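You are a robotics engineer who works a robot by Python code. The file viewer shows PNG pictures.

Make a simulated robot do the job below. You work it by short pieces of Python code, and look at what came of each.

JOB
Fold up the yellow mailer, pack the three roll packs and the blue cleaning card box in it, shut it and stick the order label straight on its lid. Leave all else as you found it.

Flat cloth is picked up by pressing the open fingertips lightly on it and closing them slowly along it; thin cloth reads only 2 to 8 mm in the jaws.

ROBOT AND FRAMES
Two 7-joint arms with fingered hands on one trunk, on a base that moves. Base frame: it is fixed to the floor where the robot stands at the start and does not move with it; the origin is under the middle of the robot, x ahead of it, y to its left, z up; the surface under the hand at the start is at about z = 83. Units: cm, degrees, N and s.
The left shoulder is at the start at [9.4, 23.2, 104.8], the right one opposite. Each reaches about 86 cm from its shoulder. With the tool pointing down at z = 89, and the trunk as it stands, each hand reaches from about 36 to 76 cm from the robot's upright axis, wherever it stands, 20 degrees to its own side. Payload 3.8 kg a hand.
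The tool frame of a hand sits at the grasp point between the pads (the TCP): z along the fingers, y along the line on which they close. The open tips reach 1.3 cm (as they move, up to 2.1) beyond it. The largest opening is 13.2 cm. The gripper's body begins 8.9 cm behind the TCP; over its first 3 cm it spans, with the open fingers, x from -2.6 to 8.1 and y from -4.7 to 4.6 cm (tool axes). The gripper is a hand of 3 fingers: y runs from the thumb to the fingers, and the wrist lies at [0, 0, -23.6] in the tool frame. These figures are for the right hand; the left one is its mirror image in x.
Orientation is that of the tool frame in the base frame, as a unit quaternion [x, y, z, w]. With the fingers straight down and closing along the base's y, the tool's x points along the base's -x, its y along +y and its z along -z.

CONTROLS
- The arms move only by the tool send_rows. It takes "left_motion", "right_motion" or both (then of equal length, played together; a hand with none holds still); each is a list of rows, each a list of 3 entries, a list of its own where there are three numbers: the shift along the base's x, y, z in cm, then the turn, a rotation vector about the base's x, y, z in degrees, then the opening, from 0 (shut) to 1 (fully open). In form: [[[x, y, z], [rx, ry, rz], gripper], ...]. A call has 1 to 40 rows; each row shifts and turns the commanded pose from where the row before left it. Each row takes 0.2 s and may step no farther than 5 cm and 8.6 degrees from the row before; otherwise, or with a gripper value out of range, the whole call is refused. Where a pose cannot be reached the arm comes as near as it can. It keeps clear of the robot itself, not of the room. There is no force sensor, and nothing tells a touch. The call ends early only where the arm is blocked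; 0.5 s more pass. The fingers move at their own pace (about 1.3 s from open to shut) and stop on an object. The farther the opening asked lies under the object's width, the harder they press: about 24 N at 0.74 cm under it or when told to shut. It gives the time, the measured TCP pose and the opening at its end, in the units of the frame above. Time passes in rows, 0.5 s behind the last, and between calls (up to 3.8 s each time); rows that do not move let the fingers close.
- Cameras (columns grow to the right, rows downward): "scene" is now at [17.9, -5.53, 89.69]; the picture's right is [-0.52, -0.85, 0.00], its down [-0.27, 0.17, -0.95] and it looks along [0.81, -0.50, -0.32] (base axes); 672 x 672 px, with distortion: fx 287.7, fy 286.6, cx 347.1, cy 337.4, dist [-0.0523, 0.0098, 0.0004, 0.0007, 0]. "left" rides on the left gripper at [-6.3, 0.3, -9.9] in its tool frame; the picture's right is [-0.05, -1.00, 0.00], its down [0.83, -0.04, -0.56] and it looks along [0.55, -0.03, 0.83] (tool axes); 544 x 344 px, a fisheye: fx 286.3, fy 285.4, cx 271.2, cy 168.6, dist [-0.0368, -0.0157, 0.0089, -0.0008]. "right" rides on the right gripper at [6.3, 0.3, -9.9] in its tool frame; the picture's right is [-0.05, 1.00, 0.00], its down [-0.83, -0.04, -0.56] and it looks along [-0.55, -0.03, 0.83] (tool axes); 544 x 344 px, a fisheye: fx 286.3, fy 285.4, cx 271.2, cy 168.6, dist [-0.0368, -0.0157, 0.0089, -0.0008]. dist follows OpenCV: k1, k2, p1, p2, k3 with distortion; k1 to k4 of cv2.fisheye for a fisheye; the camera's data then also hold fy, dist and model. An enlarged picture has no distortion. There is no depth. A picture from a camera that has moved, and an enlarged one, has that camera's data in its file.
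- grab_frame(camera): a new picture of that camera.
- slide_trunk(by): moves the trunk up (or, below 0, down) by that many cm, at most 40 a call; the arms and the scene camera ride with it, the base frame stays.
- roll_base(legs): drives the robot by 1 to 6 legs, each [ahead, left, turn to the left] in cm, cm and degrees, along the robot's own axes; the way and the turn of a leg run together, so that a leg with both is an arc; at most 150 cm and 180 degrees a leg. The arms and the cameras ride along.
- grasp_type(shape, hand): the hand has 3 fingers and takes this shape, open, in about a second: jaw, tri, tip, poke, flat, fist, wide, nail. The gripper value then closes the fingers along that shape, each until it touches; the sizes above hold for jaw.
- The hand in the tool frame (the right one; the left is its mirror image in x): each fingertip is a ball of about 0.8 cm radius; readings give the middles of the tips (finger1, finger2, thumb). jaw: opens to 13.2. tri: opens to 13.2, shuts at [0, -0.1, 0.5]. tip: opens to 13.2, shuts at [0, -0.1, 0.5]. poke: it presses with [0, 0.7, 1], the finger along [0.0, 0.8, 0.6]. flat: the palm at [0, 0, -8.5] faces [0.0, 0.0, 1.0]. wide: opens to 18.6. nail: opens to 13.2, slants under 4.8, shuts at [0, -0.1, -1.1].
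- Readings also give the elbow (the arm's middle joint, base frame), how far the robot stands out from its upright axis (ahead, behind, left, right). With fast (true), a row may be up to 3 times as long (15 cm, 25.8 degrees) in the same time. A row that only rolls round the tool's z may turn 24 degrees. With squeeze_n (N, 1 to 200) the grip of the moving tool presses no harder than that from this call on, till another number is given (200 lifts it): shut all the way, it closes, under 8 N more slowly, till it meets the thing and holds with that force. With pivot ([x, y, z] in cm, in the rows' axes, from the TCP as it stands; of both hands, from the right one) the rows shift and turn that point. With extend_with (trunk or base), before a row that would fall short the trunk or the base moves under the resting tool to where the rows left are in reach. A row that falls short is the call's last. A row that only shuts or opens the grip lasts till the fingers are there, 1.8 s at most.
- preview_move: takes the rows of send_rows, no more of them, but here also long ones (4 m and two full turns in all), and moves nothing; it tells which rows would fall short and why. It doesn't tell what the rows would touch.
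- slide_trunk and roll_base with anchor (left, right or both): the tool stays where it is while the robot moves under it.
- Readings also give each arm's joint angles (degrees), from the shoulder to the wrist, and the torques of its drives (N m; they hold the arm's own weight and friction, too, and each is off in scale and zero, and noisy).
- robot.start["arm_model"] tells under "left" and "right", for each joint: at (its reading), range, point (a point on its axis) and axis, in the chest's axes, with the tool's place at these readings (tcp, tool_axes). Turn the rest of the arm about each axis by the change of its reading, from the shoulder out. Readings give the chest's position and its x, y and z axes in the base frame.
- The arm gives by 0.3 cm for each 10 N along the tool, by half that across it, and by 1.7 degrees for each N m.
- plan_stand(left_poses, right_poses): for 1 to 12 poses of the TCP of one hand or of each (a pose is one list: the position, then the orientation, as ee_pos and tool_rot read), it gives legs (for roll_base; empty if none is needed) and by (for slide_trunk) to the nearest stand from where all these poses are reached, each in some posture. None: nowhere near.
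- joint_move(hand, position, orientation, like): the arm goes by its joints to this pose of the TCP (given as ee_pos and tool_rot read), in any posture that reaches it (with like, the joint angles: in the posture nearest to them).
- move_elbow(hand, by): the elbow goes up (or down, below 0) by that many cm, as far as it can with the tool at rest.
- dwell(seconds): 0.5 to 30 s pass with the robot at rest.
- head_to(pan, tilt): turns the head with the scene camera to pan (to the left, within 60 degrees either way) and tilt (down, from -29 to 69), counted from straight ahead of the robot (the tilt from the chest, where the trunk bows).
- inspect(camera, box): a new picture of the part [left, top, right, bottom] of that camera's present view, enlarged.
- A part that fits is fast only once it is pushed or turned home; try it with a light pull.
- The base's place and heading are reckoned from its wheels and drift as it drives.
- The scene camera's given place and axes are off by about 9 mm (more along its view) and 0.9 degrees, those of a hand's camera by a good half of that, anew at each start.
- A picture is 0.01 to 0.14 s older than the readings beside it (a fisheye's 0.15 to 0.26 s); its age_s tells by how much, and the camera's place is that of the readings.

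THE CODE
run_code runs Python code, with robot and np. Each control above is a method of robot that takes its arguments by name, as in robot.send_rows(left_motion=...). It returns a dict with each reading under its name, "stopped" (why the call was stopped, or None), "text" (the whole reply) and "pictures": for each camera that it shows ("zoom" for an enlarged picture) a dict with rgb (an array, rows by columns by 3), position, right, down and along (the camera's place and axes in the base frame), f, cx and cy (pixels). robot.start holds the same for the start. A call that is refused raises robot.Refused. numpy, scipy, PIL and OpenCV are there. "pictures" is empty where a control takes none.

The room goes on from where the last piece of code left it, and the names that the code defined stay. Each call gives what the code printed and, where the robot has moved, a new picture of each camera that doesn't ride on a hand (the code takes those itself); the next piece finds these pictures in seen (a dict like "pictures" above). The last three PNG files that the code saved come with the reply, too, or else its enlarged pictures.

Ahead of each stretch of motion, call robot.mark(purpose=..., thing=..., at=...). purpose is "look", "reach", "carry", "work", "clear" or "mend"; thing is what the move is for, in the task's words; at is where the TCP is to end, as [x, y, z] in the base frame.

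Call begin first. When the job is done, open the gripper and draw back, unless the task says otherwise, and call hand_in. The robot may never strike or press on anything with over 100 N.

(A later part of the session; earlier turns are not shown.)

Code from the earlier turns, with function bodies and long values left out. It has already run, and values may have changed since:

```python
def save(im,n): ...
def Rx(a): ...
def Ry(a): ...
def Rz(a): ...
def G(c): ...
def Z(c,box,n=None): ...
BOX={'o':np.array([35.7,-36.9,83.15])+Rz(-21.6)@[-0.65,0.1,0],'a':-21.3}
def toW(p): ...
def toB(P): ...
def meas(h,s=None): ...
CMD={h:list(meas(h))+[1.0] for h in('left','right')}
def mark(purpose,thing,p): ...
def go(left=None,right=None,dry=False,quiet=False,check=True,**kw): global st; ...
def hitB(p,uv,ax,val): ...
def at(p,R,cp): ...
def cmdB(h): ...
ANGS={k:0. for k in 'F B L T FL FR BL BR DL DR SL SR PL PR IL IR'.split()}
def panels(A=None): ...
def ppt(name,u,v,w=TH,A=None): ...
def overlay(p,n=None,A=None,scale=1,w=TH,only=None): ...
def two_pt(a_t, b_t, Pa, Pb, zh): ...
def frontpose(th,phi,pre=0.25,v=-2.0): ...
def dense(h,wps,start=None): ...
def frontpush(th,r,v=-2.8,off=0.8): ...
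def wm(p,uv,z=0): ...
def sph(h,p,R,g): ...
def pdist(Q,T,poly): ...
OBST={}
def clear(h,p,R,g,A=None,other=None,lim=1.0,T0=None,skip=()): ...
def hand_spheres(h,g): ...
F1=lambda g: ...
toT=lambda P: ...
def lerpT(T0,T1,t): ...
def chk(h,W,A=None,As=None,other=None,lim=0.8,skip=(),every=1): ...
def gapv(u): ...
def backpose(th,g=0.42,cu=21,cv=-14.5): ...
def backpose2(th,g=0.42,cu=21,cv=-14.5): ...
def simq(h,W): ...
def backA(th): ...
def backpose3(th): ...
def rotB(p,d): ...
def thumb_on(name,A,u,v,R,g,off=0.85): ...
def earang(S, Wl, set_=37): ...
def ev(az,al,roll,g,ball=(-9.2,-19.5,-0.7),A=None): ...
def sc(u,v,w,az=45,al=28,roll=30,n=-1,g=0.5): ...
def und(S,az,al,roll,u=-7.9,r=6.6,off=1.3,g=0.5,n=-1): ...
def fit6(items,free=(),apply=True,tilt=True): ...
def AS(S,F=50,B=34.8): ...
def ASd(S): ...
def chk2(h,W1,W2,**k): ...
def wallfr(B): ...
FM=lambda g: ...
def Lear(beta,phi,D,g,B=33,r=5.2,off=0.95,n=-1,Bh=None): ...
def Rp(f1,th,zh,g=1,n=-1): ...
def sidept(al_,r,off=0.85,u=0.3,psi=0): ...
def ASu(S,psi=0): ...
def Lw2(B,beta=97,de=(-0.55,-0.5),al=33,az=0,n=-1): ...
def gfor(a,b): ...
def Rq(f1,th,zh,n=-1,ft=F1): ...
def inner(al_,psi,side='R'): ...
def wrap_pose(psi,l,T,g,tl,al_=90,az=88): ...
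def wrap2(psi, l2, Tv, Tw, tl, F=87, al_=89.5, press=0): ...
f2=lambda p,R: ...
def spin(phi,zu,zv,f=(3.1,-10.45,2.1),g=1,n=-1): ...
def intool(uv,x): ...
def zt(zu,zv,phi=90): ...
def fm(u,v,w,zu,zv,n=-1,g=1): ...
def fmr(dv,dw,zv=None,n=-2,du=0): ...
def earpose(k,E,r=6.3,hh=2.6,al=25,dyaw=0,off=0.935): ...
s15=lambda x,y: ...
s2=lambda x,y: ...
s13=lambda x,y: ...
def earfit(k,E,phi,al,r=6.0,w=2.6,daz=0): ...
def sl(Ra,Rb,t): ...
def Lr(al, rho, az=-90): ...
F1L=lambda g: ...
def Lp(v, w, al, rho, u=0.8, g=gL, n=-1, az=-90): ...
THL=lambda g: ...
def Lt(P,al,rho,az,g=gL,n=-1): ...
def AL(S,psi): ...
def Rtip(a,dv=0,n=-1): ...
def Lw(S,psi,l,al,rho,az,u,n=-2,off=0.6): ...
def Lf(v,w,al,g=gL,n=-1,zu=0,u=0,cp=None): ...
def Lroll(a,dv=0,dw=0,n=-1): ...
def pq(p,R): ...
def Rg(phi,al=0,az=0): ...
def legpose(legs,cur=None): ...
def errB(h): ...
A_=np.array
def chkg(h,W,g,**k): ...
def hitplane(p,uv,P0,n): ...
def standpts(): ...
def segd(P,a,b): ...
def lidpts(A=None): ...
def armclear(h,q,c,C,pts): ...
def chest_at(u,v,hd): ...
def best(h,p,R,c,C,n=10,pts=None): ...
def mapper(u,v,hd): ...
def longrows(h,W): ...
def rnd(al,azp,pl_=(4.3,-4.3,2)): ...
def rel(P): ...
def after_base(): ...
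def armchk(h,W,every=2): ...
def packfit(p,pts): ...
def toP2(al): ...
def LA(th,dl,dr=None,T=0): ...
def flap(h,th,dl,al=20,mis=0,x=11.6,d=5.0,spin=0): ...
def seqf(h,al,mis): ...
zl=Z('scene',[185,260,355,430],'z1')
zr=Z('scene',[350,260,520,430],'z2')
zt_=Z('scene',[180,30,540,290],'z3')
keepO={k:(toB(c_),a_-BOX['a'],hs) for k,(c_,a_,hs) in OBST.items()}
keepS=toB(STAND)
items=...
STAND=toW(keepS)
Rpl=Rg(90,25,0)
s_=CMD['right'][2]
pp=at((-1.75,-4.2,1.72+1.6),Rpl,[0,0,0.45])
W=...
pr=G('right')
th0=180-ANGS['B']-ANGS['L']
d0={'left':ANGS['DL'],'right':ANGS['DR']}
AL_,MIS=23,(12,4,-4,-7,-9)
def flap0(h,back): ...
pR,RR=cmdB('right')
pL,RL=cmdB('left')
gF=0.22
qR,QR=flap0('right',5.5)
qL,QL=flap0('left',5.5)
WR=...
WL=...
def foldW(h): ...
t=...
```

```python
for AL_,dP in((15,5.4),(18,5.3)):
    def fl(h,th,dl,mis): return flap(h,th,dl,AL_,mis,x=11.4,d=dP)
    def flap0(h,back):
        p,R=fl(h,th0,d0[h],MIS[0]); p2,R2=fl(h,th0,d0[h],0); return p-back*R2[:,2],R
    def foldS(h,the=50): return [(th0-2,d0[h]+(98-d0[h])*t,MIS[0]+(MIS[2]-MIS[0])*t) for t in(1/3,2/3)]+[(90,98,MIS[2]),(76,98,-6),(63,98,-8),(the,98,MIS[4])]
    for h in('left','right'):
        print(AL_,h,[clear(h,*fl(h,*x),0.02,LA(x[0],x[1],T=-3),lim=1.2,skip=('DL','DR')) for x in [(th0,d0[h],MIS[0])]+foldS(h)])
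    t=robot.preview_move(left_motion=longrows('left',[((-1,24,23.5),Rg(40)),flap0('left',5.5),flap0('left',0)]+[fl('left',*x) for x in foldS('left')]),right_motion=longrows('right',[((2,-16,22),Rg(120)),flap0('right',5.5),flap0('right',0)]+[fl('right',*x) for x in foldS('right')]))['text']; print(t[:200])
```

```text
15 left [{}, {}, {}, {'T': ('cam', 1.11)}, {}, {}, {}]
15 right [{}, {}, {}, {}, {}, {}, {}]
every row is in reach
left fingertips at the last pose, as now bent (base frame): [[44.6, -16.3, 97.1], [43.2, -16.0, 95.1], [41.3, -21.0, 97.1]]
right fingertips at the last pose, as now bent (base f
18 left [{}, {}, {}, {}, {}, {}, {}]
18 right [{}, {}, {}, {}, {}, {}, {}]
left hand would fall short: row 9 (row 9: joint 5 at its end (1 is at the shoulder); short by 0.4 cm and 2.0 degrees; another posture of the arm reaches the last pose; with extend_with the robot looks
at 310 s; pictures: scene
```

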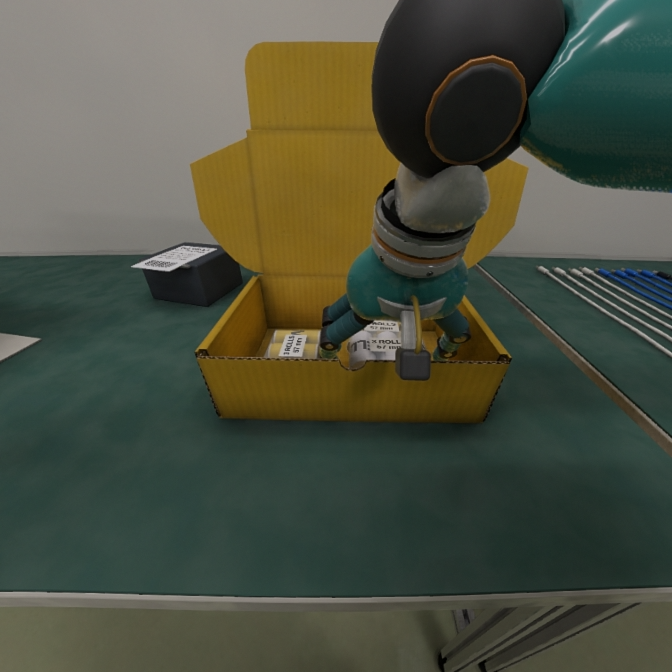

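```python
AL_,dP=15,5.2
qR,QR=flap0('right',5.6); qL,QL=flap0('left',5.6)
WR=[(pR+[0,0,3],None,0.77,-2),(pR+[0,-0.3,8.5],None,0.77,-2),(pR+[0.5,-4,12],sl(RR,QR,0.12),gF,-1),((2,-15,22),sl(RR,QR,0.55),gF,-5),(qR+[-2.5,-0.3,0.8],QR,gF,-4),(qR,QR,gF,-2)]
WL=[(None,None,0.3,-4),(pL+[3,-2,2],sl(RL,QL,0.12),gF,-1),((-1,24,23.5),sl(RL,QL,0.6),gF,-5),(qL+[-2.5,0.3,0.8],QL,gF,-4),(qL,QL,gF,-2)]
chk('right',WR[1:],lim=0.8); chk('left',WL,lim=0.8)
mark('reach','yellow mailer: both dust flaps',flap0('right',0)[0])
go(left=WL,right=WR)
pl=G('left'); pr=G('right'); ps=G('scene')
overlay(pl,'l',scale=2); overlay(pr,'r',scale=2); z=Z('scene',[185,250,525,440],'z1')
```

```text
left tcp [10.72 18.76 25.28] err [-0.16 -0.06 -0.05] rot err [ 0.03 -0.16 -0.05] w 2.98 
  tips [[13.03, 17.64, 25.3], [12.96, 19.94, 24.74], [8.48, 18.54, 24.58]] 
  q [104.3, 55.5, -82.8, 67.4, -66.1, 80.0, -144.9] elbow [-18.61  38.53  45.02] 
  tau [18.57, 4.12, 5.8, 0.36, -0.02, -0.25, -0.03]
right tcp [  8.73 -18.28  25.57] err [0.13 0.06 0.01] rot err [ 0.11 -0.01 -0.02] w 2.85 
  tips [[6.32, -18.36, 24.64], [7.26, -16.2, 25.11], [11.01, -19.16, 25.47]] 
  q [87.8, 55.8, -52.4, 82.9, 89.2, -93.9, -110.1] elbow [-17.22 -41.08  39.02] 
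  tau [15.31, 4.77, 6.24, 0.02, -0.07, 0.17, -0.14]
at 314 s; pictures: scene, l.png, r.png, z1.png
```

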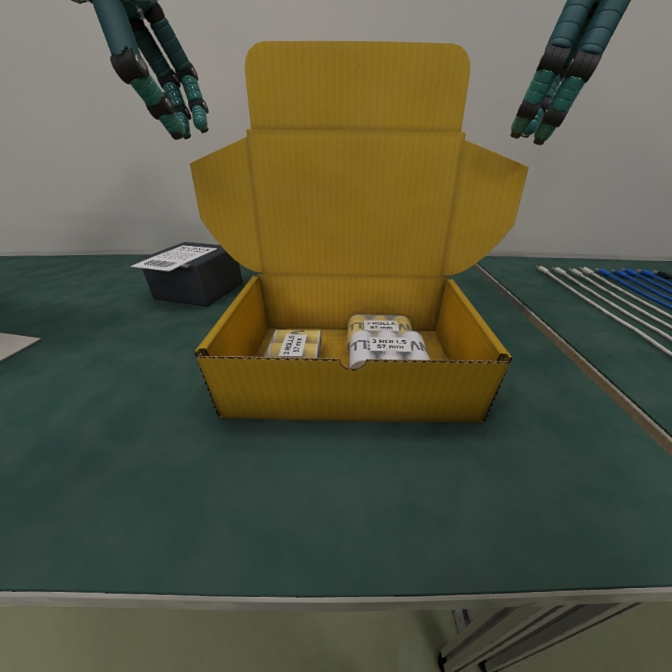

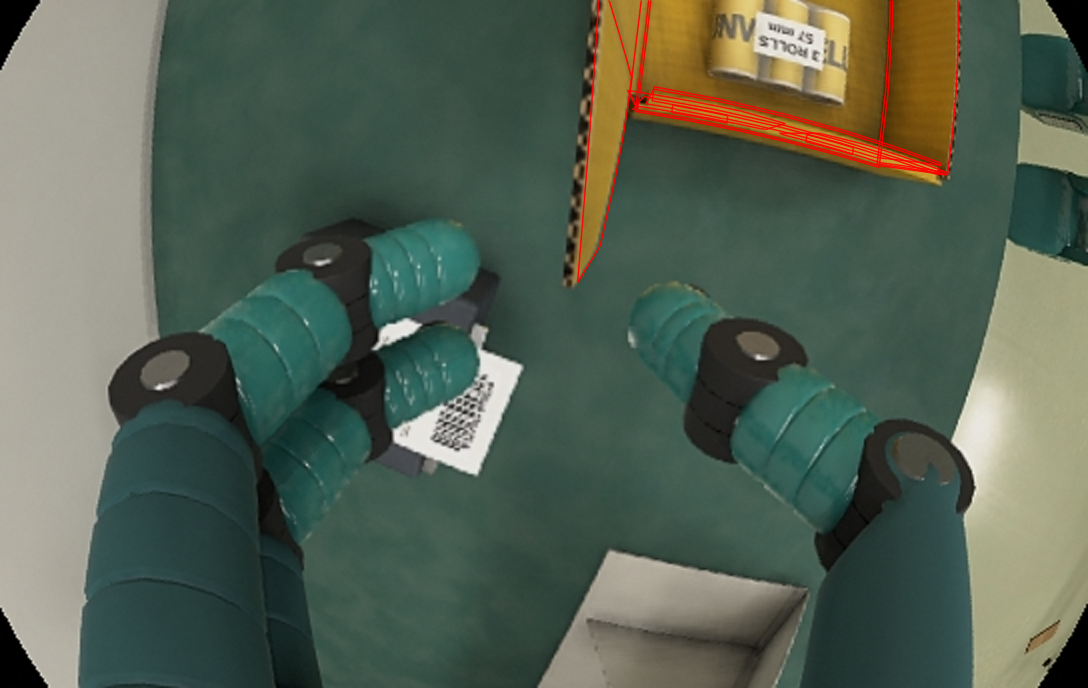

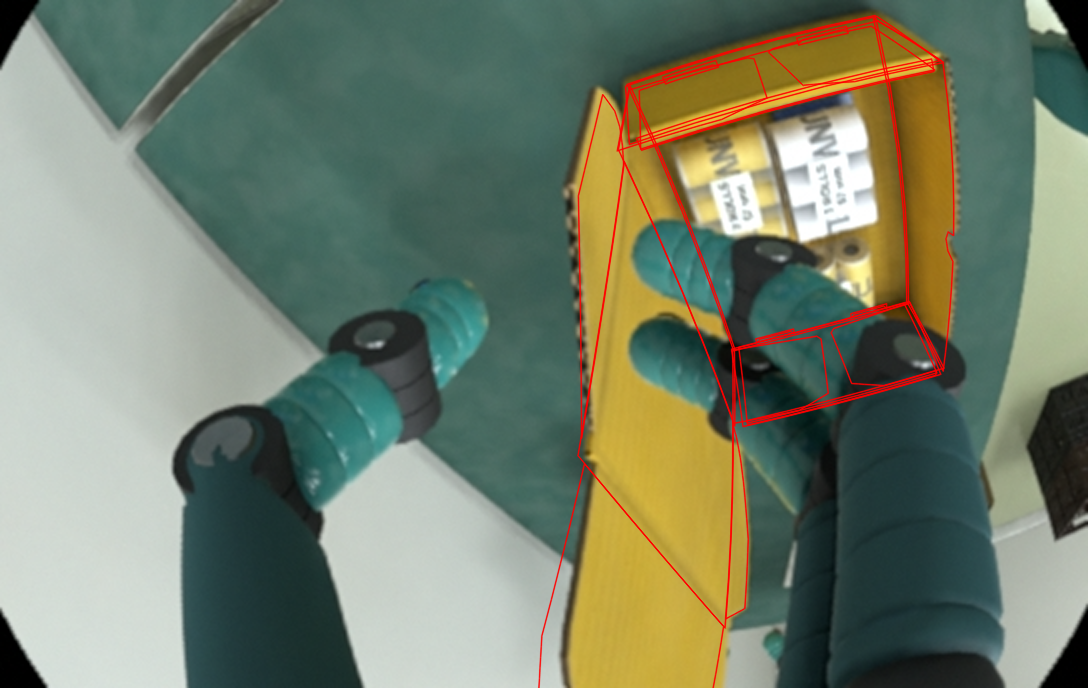

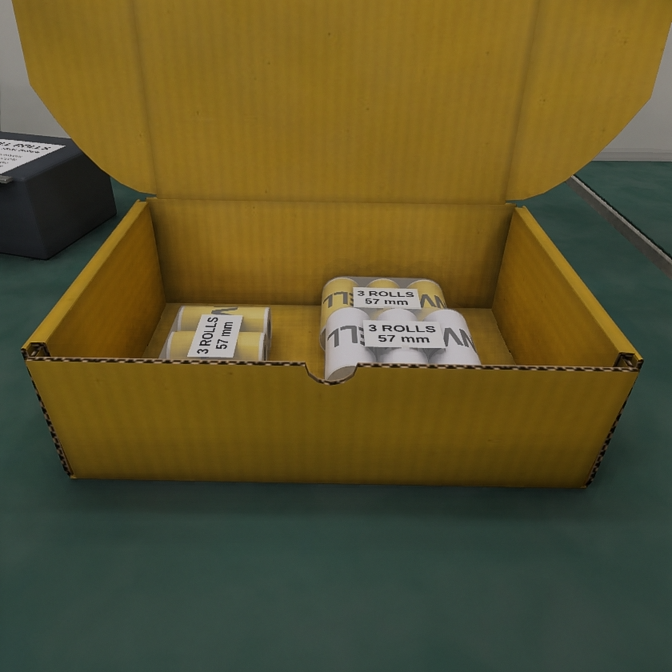

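```python
oL=np.array([0.16,0.06,0.05]); oR=np.array([-0.1,-0.06,0.0])
pl_,Rl_=flap0('left',0); pr_,Rr_=flap0('right',0)
go(left=[(pl_+oL,Rl_,gF,-4),(None,None,0,-1)],right=[(pr_+oR,Rr_,gF,-4),(None,None,0,-1)],squeeze_n=12)
pl=G('left'); pr=G('right'); ps=G('scene')
overlay(pl,'l',scale=2); overlay(pr,'r',scale=2); overlay(ps,'s',scale=1.5)
```

```text
left tcp [10.23 17.47 20.11] err [-0.29  0.04  0.12] rot err [-0.01  0.   -0.08] w 0.09 
  tips [[11.01, 16.2, 20.03], [10.91, 18.51, 19.35], [9.43, 17.33, 19.65]] 
  q [99.9, 54.8, -83.7, 72.1, -68.8, 73.9, -141.9] elbow [-18.02  38.66  43.31] 
  tau [18.25, 4.01, 6.18, 0.65, -0.11, -0.36, 0.0]
right tcp [  8.5  -17.13  20.08] err [ 0.03 -0.08 -0.04] rot err [ 0.19  0.08 -0.01] w 0.02 
  tips [[7.36, -17.79, 19.28], [8.35, -15.63, 19.67], [9.15, -17.36, 19.73]] 
  q [83.3, 54.6, -55.0, 85.8, 86.3, -88.3, -108.1] elbow [-17.17 -41.05  36.57] 
  tau [15.22, 5.89, 6.38, 0.5, -0.12, 0.3, -0.2]
at 317 s; pictures: scene, l.png, r.png, s.png
```

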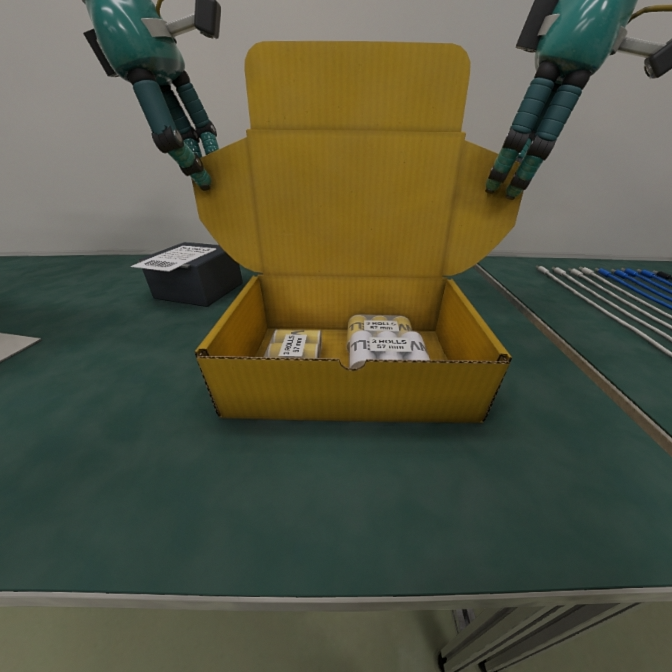

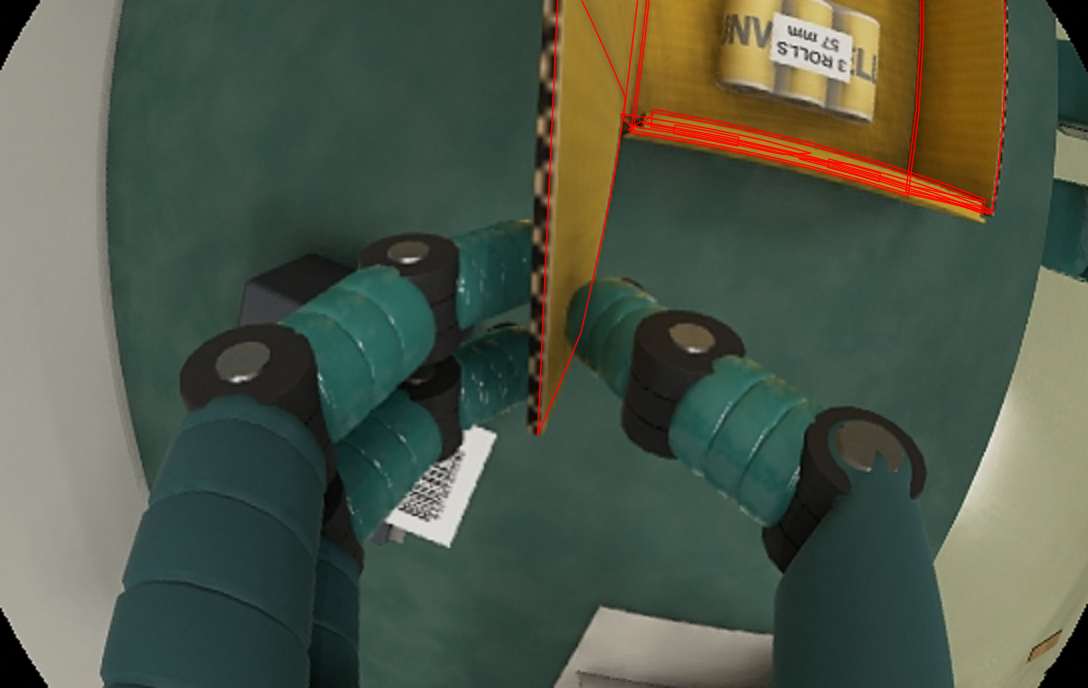

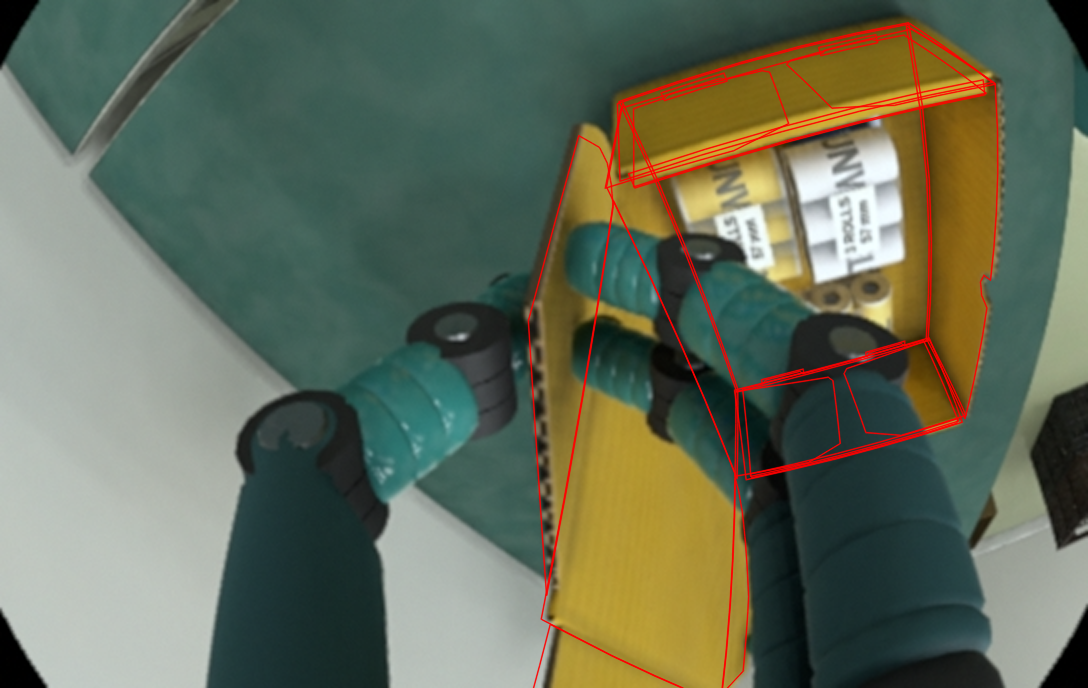

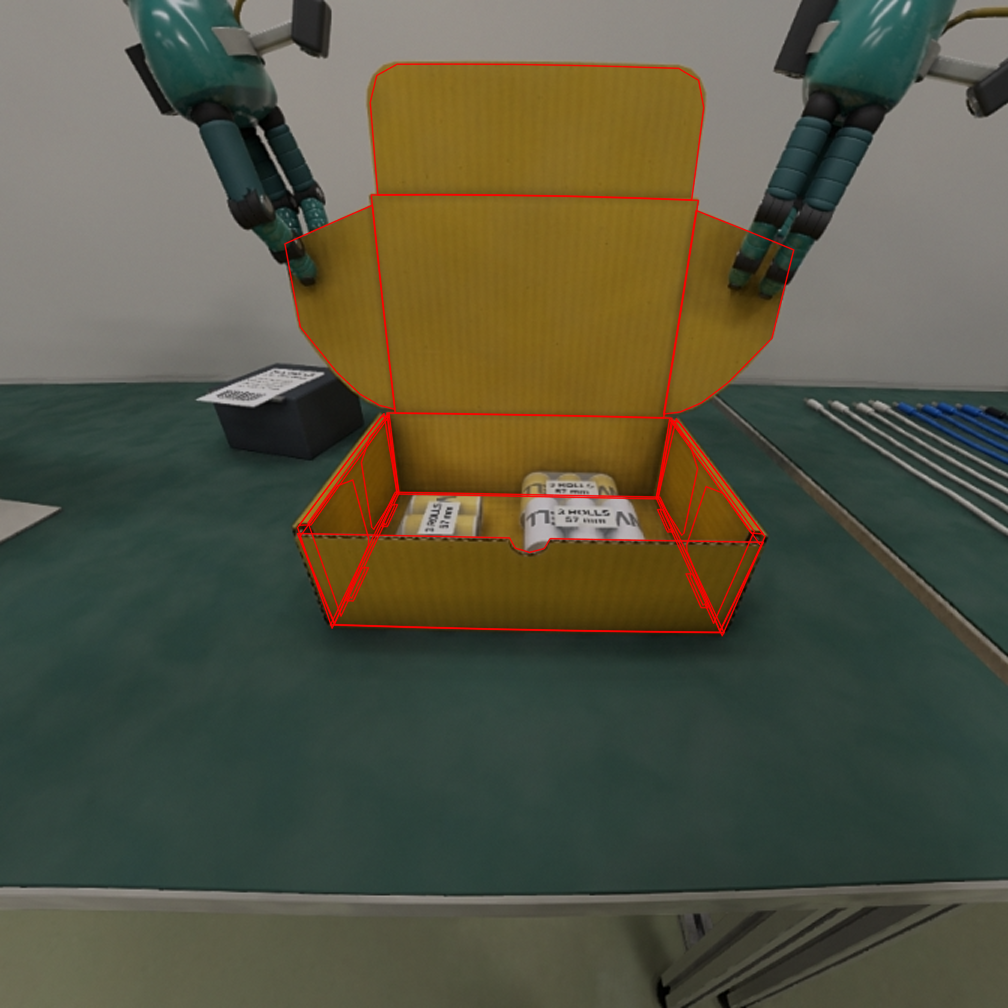

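```python
OFF={'left':oL,'right':oR}
def FW(h,th,dl,mis):
    p,R=fl(h,th,dl,mis); return (p+OFF[h],R,0,-1)
N=12; Wd={h:[FW(h,th0+(89-th0)*t,d0[h]+(100-d0[h])*t,MIS[0]+(MIS[2]-MIS[0])*t) for t in np.arange(1,N+1)/N] for h in('left','right')}
print(len(dense('left',Wd['left'])),len(dense('right',Wd['right'])))
mark('work','yellow mailer: fold the dust flaps in',Wd['right'][-1][0])
go(left=Wd['left'],right=Wd['right'])
ps=G('scene'); overlay(ps,'s',A=LA(89,100,T=-3),scale=1.5)
z=Z('scene',[225,150,485,330]); overlay(z,'z1',A=LA(89,100,T=-3),scale=1.5)
```

```text
12 12
left tcp [ 3.73 11.39 20.07] err [-0.34  0.17  0.12] rot err [-0.11  0.03 -0.23] w 0.01 
  tips [[4.87, 12.23, 20.01], [2.67, 11.83, 19.17], [3.95, 10.54, 19.76]] 
  q [114.5, 53.6, -98.4, 99.3, -83.3, 66.0, -13.8] elbow [-19.25  35.92  49.64] 
  tau [15.64, 3.65, 5.8, -1.39, -0.69, -0.35, -0.03]
right tcp [  3.72 -11.16  19.76] err [-0.09  0.05 -0.14] rot err [ 0.11 -0.07 -0.32] w 0.02 
  tips [[2.85, -10.1, 19.06], [5.12, -10.72, 19.53], [3.69, -11.79, 19.3]] 
  q [85.0, 48.8, -56.8, 100.9, 75.7, -95.1, -11.9] elbow [-15.44 -38.02  36.32] 
  tau [14.18, 2.99, 5.89, 0.65, 0.17, 0.49, -0.14]
at 320 s; pictures: scene, s.png, z1.png
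```

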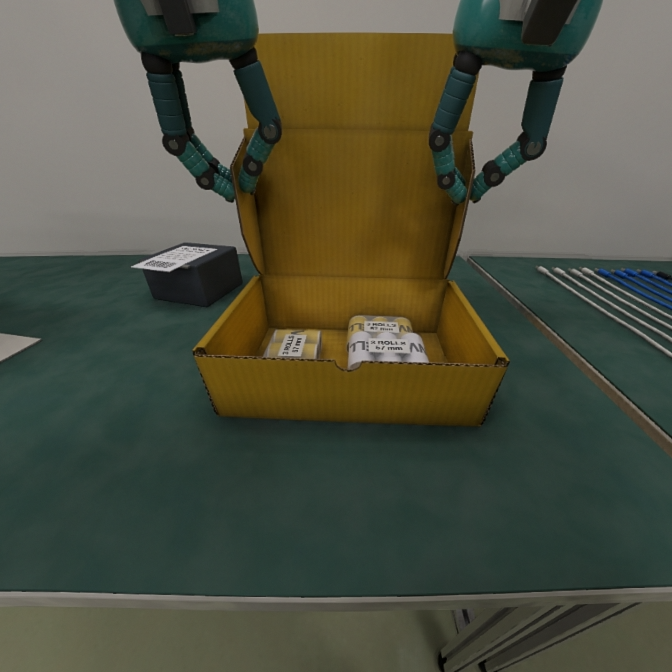

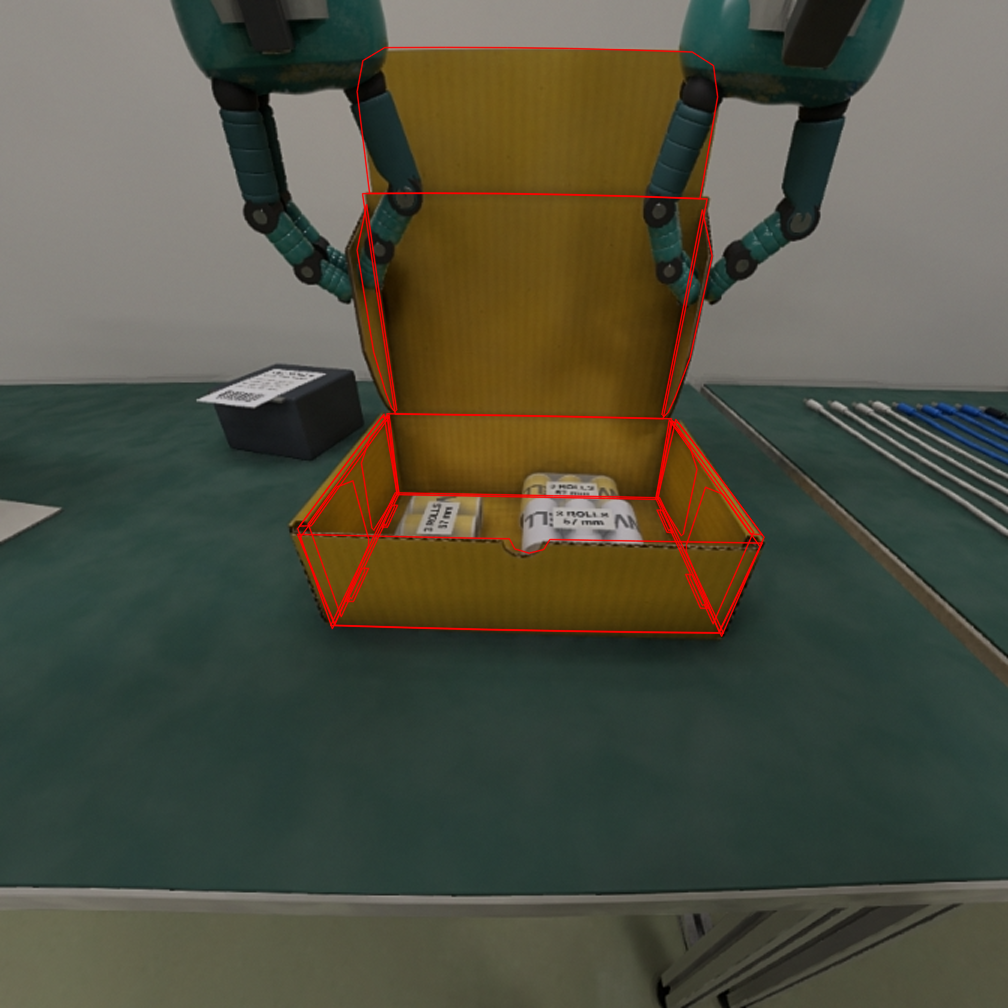

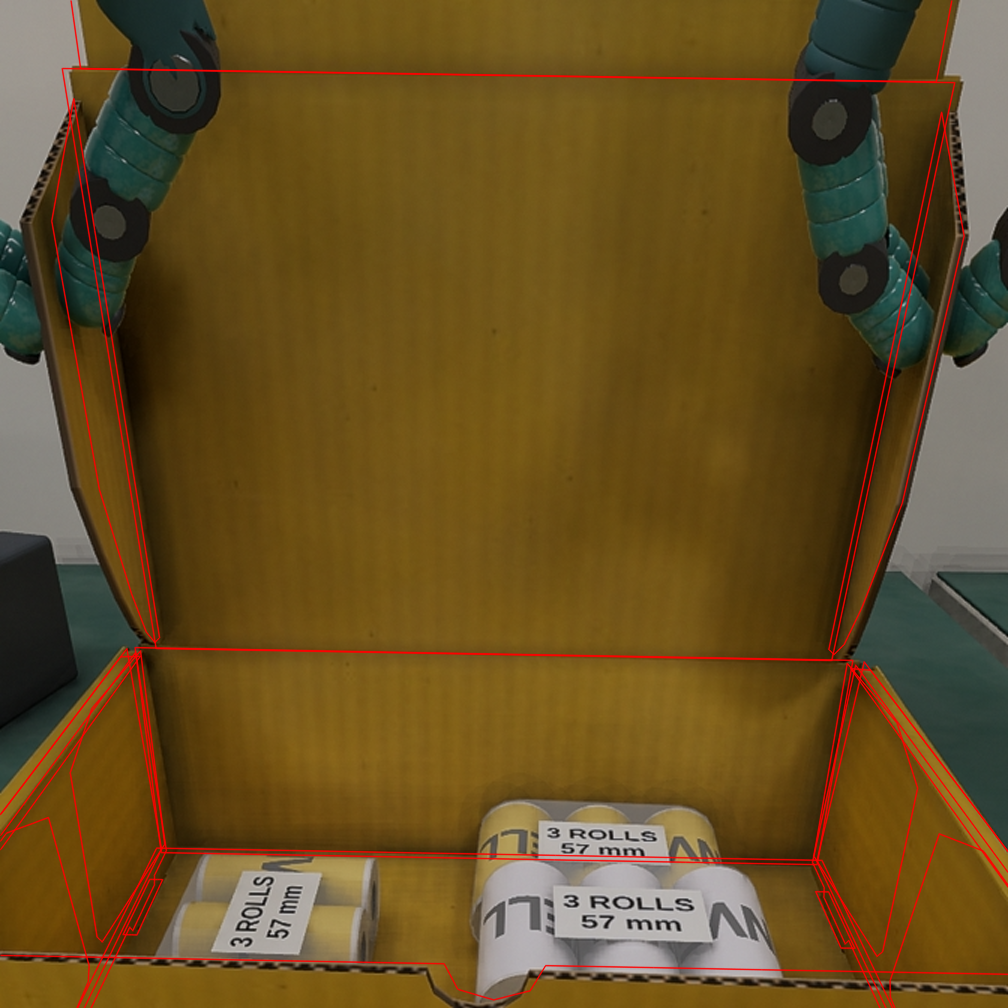

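```python
zl=Z('scene',[185,260,355,430]); zr=Z('scene',[350,260,520,430]); save(np.hstack([zl['rgb'],zr['rgb']]),'z1')
```

```text
at 320 s; pictures: z1.png
```

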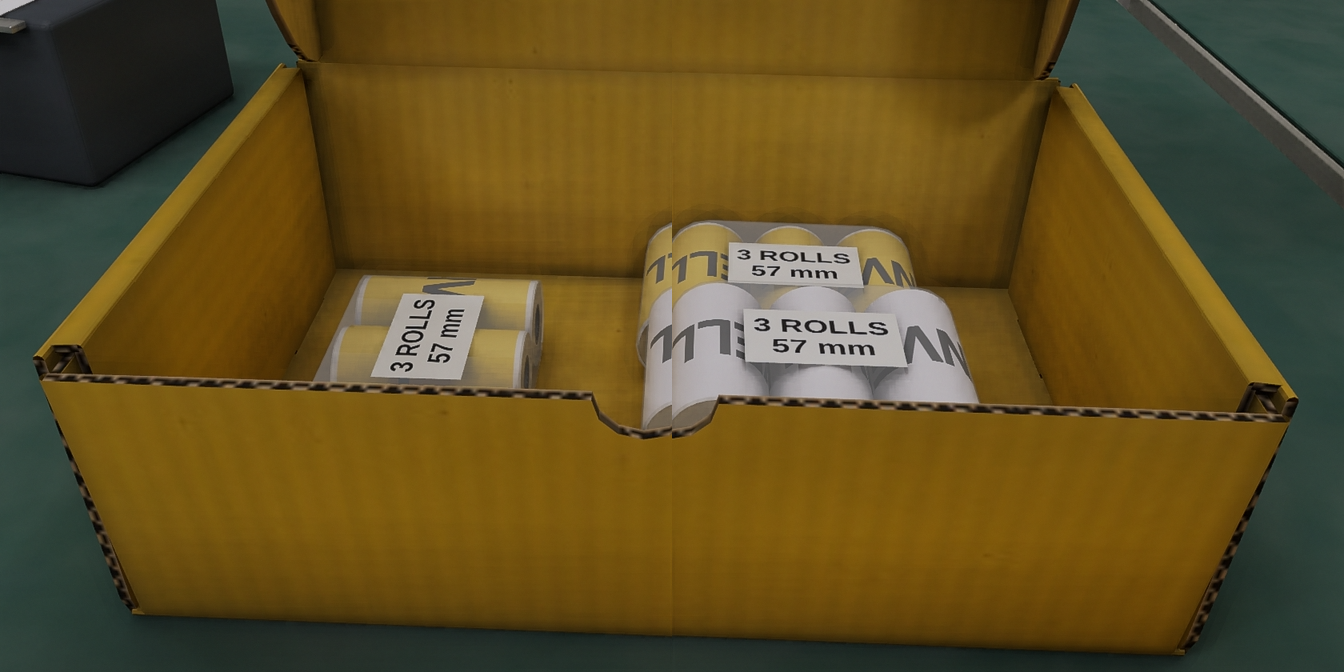

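```python
X=lambda x,y:A_([x-672,y],float); s15f=lambda x,y:s15(x,y)
items=[(zl,A_([132,613.]),'base',-8.55,13.05,0.03),(zr,X(1185,654),'base',-8.55,-13.05,0.03),(zl,A_([33,358.]),'SL',-8.57,21.25,0),(zr,X(1299,400),'SR',-8.57,-21.25,0),
(zl,A_([281,65.]),'SL',8.57,21.25,0),(zr,X(1078,86),'SR',8.57,-21.25,0),(zl,A_([42,381.]),'F',-16.5,12.85,0),(zr,X(1291,423),'F',-16.5,-12.85,0),(zl,A_([297,63.]),'B',16.5,12.85),(zr,X(1060,81),'B',16.5,-12.85),
(zl,A_([337,269.]),'base',8.2,12.12),(zr,X(1008,288),'base',8.2,-12.12),(z,s15(72,68),'L',33.05,12.12),(z,s15(961,78),'L',33.05,-12.12),(z,s15(27,221),'DL',29.9,19.2,0.135),(z,s15(961,238),'DR',29.9,-19.2,0.135),(z,s15(75,489),'DL',23.8,19.2,0.135),(z,s15(905,502),'DR',23.8,-19.2,0.135)]
ANGS.update(LA(89,99,T=-3)); fit6(items,free=['F','B','L','DL','DR'],tilt=False)
th1=180-ANGS['B']-ANGS['L']; HG=ppt('B',16.5,0,0.135); print(th1,HG)
P0={h:cmdB(h) for h in('left','right')}
def swing(h,th,dv=0):
    Rr_=Ry(-(th1-th)); p,R=P0[h]; return (HG+Rr_@(p-HG)+[0,dv,0],Rr_@R,0,-1)
print(swing('left',50)[0],swing('right',50)[0])
ths=np.linspace(th1,68,5)[1:]
mark('work','yellow mailer: bring the lid down with the dust flaps inside',swing('right',68)[0])
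go(left=[swing('left',t,-0.15) for t in ths],right=[swing('right',t,0.0) for t in ths])
zl=Z('scene',[205,215,305,315]); zr=Z('scene',[405,215,505,315]); save(np.hstack([zl['rgb'],zr['rgb']]),'z1')
```

```text
d pose [-0.08  0.08 -1.42] lift,roll,pitch [-0. -0. -0.] {'F': 85.7, 'B': 82.7, 'L': 8.0, 'DL': 95.7, 'DR': 101.3} 
 res [0.15 0.14 0.08 0.08 0.1  0.1  0.07 0.03 0.08 0.05 0.12 0.22 0.09 0.15 0.05 0.09 0.09 0.08]
89.25437167152005 [9.44 0.   8.15]
[-2.34 11.23 13.76] [ -2.08 -11.2   13.91]
left tcp [-0.12 11.12 17.24] err [-0.1   0.04  0.11] rot err [ 0.12  0.27 -0.  ] w 0.01 
  tips [[0.94, 11.99, 17.58], [-0.8, 11.54, 16.02], [0.21, 10.28, 17.03]] 
  q [113.8, 57.1, -104.9, 126.0, -122.5, 63.0, 23.3] elbow [-21.04  37.65  49.2 ] 
  tau [13.13, 2.42, 5.52, 0.22, -0.71, -0.02, 0.0]
right tcp [  0.26 -11.17  17.33] err [-0.01  0.03  0.14] rot err [ 0.41  0.04 -0.18] w 0.02 
  tips [[-0.32, -10.13, 16.36], [1.64, -10.7, 17.62], [0.41, -11.79, 16.89]] 
  q [78.0, 53.0, -62.5, 126.9, 49.7, -92.9, 7.0] elbow [-16.39 -41.63  33.36] 
  tau [11.27, 3.51, 5.09, 0.35, -0.42, 0.56, -0.13]
at 322 s; pictures: scene, z1.png
```

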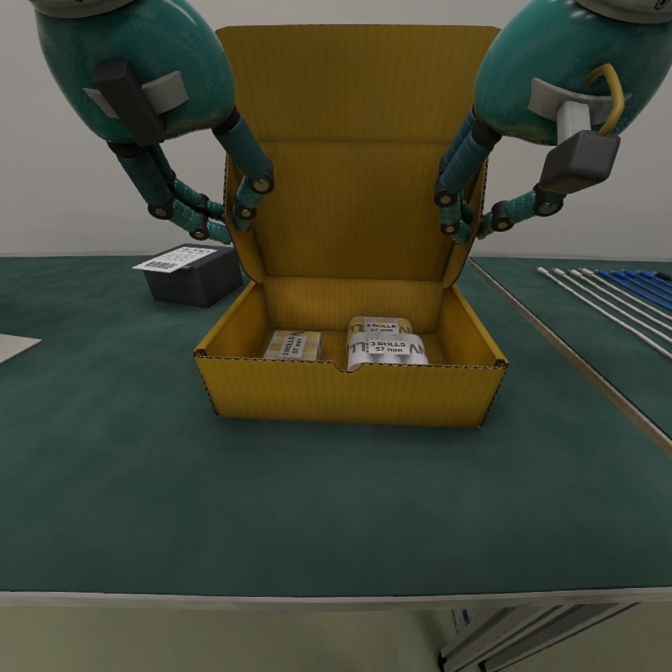

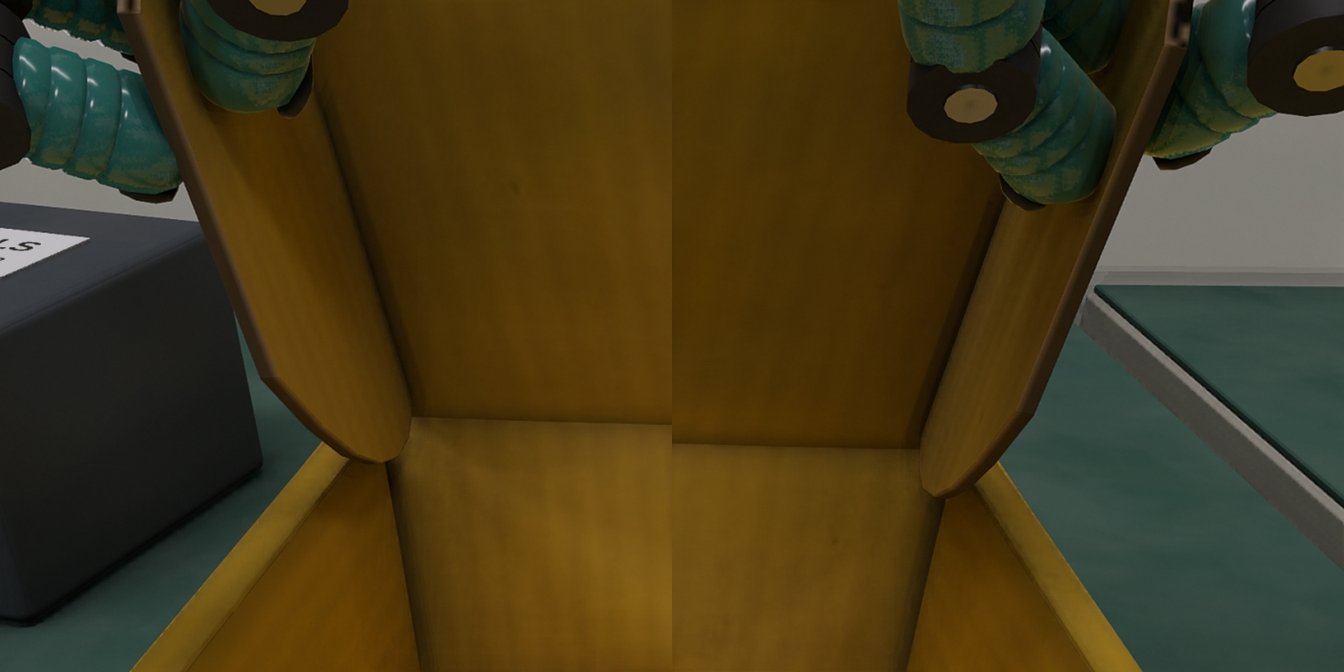

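```python
for the in(44,47,50,53):
    ths=np.linspace(68,the,5)[1:]
    if go(left=[swing('left',t,-0.15) for t in ths],right=[swing('right',t,0.0) for t in ths],dry=True): break
the=max(the,48); ths=np.linspace(68,the,5)[1:]; print(the)
go(left=[swing('left',t,-0.15) for t in ths],right=[swing('right',t,0.0) for t in ths])
ps=G('scene'); overlay(ps,'s',A=LA(the,98,T=-2),scale=1.5)
```

```text
4 rows; every row is in reach
48
left tcp [-2.81 11.05 13.41] err [-0.28 -0.03  0.06] rot err [ 0.2  -0.3  -0.31] w 0.01 
  tips [[-1.93, 11.92, 14.11], [-3.02, 11.47, 12.03], [-2.43, 10.21, 13.33]] 
  q [102.9, 49.8, -112.1, 138.4, -161.9, 86.2, 47.3] elbow [-17.36  35.7   42.43] 
  tau [13.41, 2.09, 4.95, 2.33, -1.03, 0.36, 0.04]
right tcp [ -2.36 -11.3   13.63] err [-0.09 -0.1   0.12] rot err [ 0.32 -0.08  0.23] w 0.02 
  tips [[-2.58, -10.26, 12.51], [-1.17, -10.82, 14.37], [-2.06, -11.92, 13.27]] 
  q [70.3, 49.9, -77.1, 138.8, 12.2, -100.2, 18.1] elbow [-17.1  -41.65  27.74] 
  tau [9.94, 3.65, 4.19, 0.49, -0.7, 0.25, -0.06]
at 323 s; pictures: scene, s.png
```

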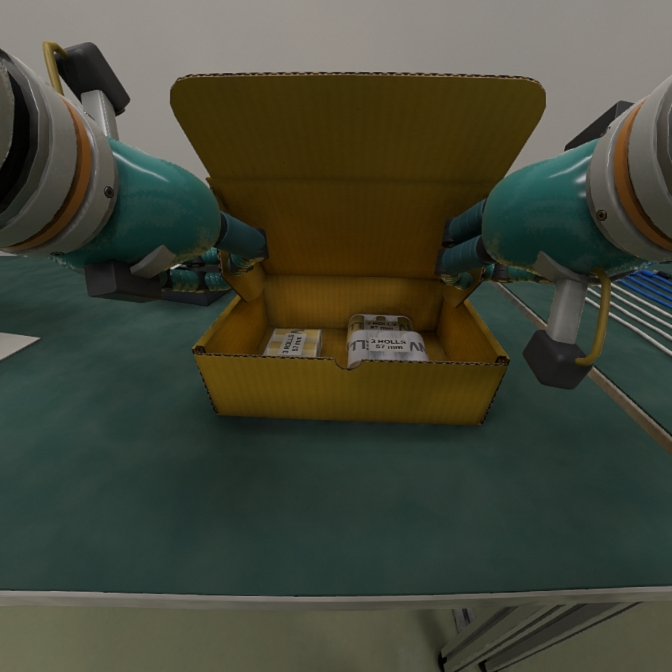

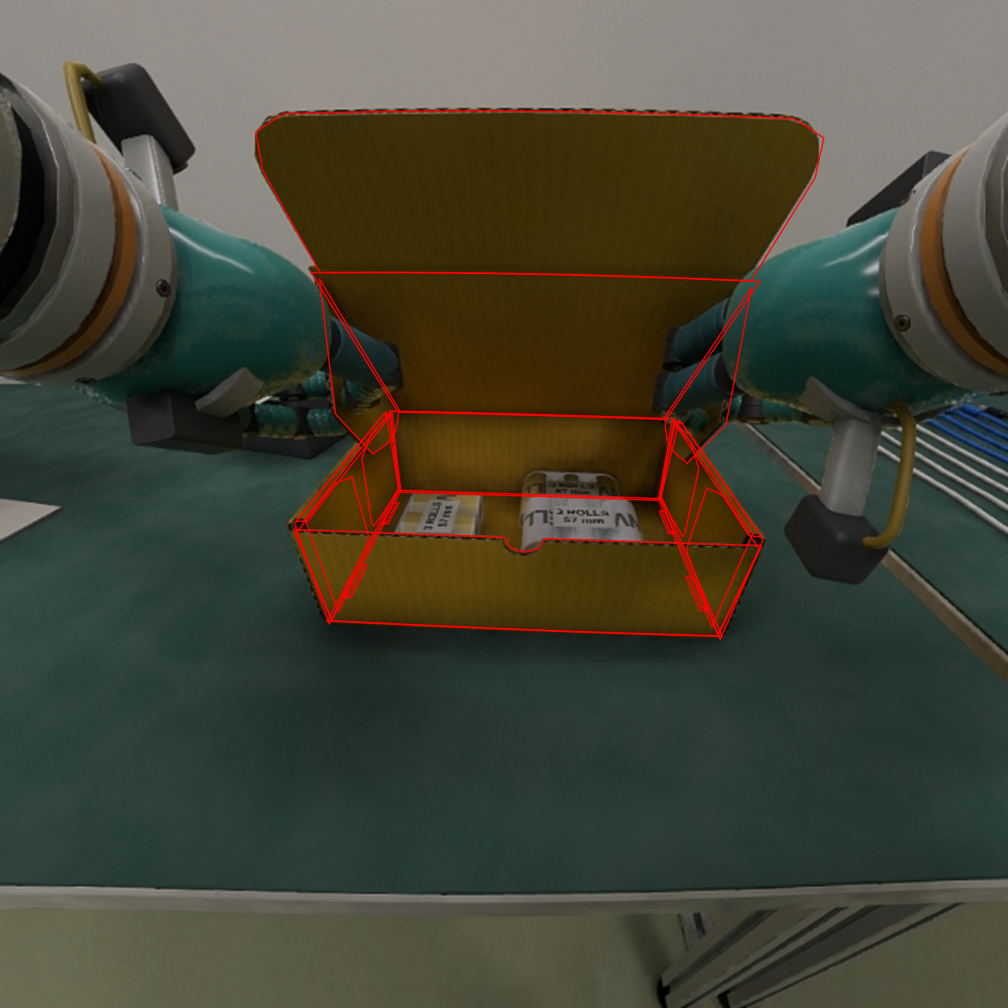

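```python
ANGS.update(LA(48,95,T=-1.5))
gT=0.8; FT=lambda e:np.array([e,0.8+6.6*gT,0.5])
def tuck(th,dT,al,dm=5.1,v=-6.5,roll=8,off=0.935,n=-1):
    # both fingers over the tuck flap's outer face, their middle dm from the crease, the nearer one touching
    A=LA(th,92,T=dT); c=ppt('T',33.05+dm,v,0.135,A); no=ppt('T',33.05+dm,v,-0.865,A)-c
    R=Ry(-al)@Rx(roll)@Rg(90); p=at(c,R,FT(0)); d=min((p+R@FT(e)-c)@no for e in(1.2,-1.2)); p=p+no*(off-d)
    return (p,R,gT,n)
print(tuck(48,0,0)[1].round(2))
def dcon(w,th,dT):
    T=panels(LA(th,92,T=dT))['T'][0]; return [np.round((np.linalg.inv(T)@np.r_[w[0]+w[1]@FT(e),1])[[0,2]]-[33.05,0],1).tolist() for e in(1.2,-1.2)]
TS=[(48,-1.5,-8),(42,10,-8),(39,25,-4),(38,42,4),(37,60,12),(36,80,18),(34,101,22),(27,101,22),(21,99,22)]
for th,dT,al in TS:
    w=tuck(th,dT,al,dm=5.2); print(th,dT,w[0].round(1),dcon(w,th,dT),clear('right',*w[:3],LA(th,92,T=dT),lim=0.9),'tip',ppt('T',40.7,0,0.135,LA(th,92,T=dT)).round(1))
pR,RR=cmdB('right'); w0=tuck(48,-1.5,-8,dm=5.2)
WR=[(None,None,0.25,-1),(pR+[-3.9,-0.3,0.3],Rz(6)@Ry(-3)@RR,0.25,-3),(pR+[-4.3,-5.5,1.5],Rz(8)@Ry(3)@RR,0.25,-3),((-5.5,-20,22),sl(RR,w0[1],0.5),0.5,-4),((-4,-20,28),w0[1],gT,-4),(w0[0]+[0.6,0,1.0],w0[1],gT,-3)]
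chk('right',WR,lim=0.6,other=(*cmdB('left'),0.02))
for q,el,e in simq('right',WR+[tuck(*x,dm=5.2) for x in TS])[::3]: print(q.round(0),el.round(0),round(e,1))
go(right=WR+[tuck(*x,dm=5.2) for x in TS],dry=True)
```

```text
[[-1.    0.    0.  ]
 [ 0.    0.99  0.14]
 [ 0.    0.14 -0.99]]
48 -1.5 [ -3.7 -12.6  25.2] [[6.1, -0.8], [4.3, -2.4]] {'T': ('f1tip', -0.0)} tip [-6.6  0.  26.3]
42 10 [ -6.6 -12.6  22.8] [[6.3, -0.8], [4.1, -1.8]] {'T': ('f1tip', -0.0)} tip [-9.3  0.  23.3]
39 25 [ -8.2 -12.6  20.6] [[6.4, -0.8], [4.0, -1.2]] {'T': ('f1tip', -0.0)} tip [-10.8   0.   20.4]
38 42 [ -8.8 -12.6  18.6] [[6.4, -0.8], [4.0, -0.8]] {'T': ('f2tip', 0.0)} tip [-11.2   0.   17.8]
37 60 [ -8.9 -12.6  16.8] [[6.4, -1.3], [4.0, -0.8]] {'T': ('f2tip', -0.0)} tip [-10.8   0.   15.1]
36 80 [ -8.6 -12.6  15. ] [[6.3, -1.9], [4.1, -0.8]] {'T': ('f2tip', -0.0)} tip [-9.4  0.  12.6]
34 101 [ -7.8 -12.6  13. ] [[6.0, -2.5], [4.4, -0.8]] {'T': ('f2tip', 0.0)} tip [-7.3  0.  10.4]
27 101 [ -8.4 -12.6  10.9] [[5.9, -2.7], [4.5, -0.8]] {'T': ('f2tip', -0.0)} tip [-7.4  0.   8.3]
21 99 [ -8.8 -12.6   9.1] [[5.9, -2.8], [4.5, -0.8]] {'F': ('f1tip', 0.4), 'T': ('f2tip', -0.0)} tip [-7.6  0.   6.6]
[  71.   50.  -77.  139.   13. -100.   18.] [-17. -41.  28.] 0.0
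[ -1. -22. -21. 143. -24. -77. -90.] [-48. -13.   5.] 0.6
[ 17. -22.  -3. 143. -18. -98. -98.] [-40. -13.   6.] 3.3
[  32.  -22.    6.  143.  -26. -114. -101.] [-33. -12.   8.] 5.8
[  47.  -22.   15.  129.  -38. -114. -108.] [-28. -11.  12.] 14.3
[ 134.  -20.  120.   96. -107. -106. -134.] [-24.  -2.  47.] 0.0
[ 141.  -22.  133.   95. -107.  -99. -126.] [-26.  -0.  48.] 0.0
[ 148.  -22.  146.  116.  -99.  -84. -142.] [-28.   0.  50.] 3.4
[ 139.  -22.  146.  127.  -74.  -82. -167.] [-25.  -0.  47.] 6.7
27 rows; right hand would fall short: row 4, 5, 6, 7, 8, 9, 10, 11 (row 4: joint 4 at its end (1 is at the shoulder); short by 1.2 cm and 2.0 degrees; another posture of the arm reaches the last pose; with extend_with the robot looks for a place from which the rows are in reach)
right fingertips at the last pose, as now bent (base frame): [[25.5, -35.4, 91.3], [27.5, -36.5, 92.1], [25.8, -37.2, 91.7]]
at 323 s; pictures: scene
```

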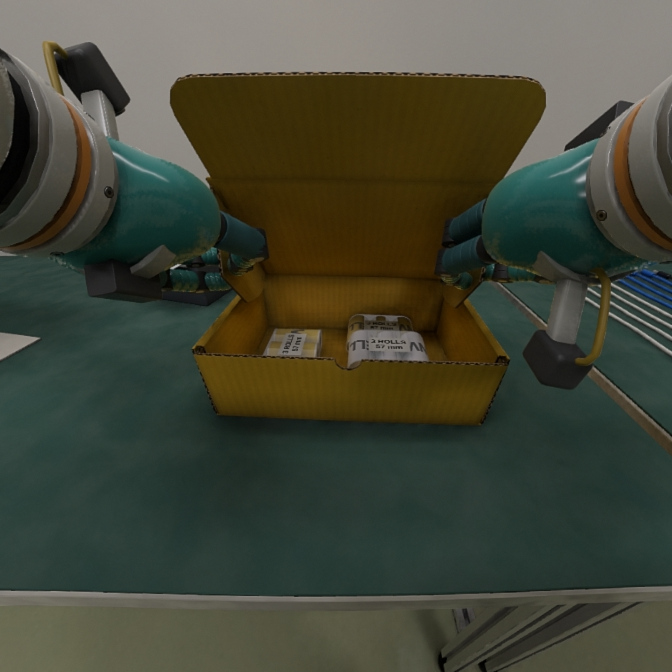

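```python
print(ANGS, FT(0), gT)
a=G('scene'); overlay(a,'o1',A=LA(48,95,T=-1.5),scale=2)
save(G('right')['rgb'],'r'); save(G('left')['rgb'],'l')
```

```text
{'F': 85.70678434035955, 'B': 82.7160458298009, 'L': 49.283954170199095, 'T': -1.5, 'FL': 90, 'FR': 90, 'BL': 90, 'BR': 90, 'DL': 95, 'DR': 95, 'SL': 89.93613629597131, 'SR': 89.26196912123567, 'PL': 87, 'PR': 87, 'IL': 93, 'IR': 93} [0.   6.08 0.5 ] 0.8
at 323 s; pictures: o1.png, r.png, l.png
```

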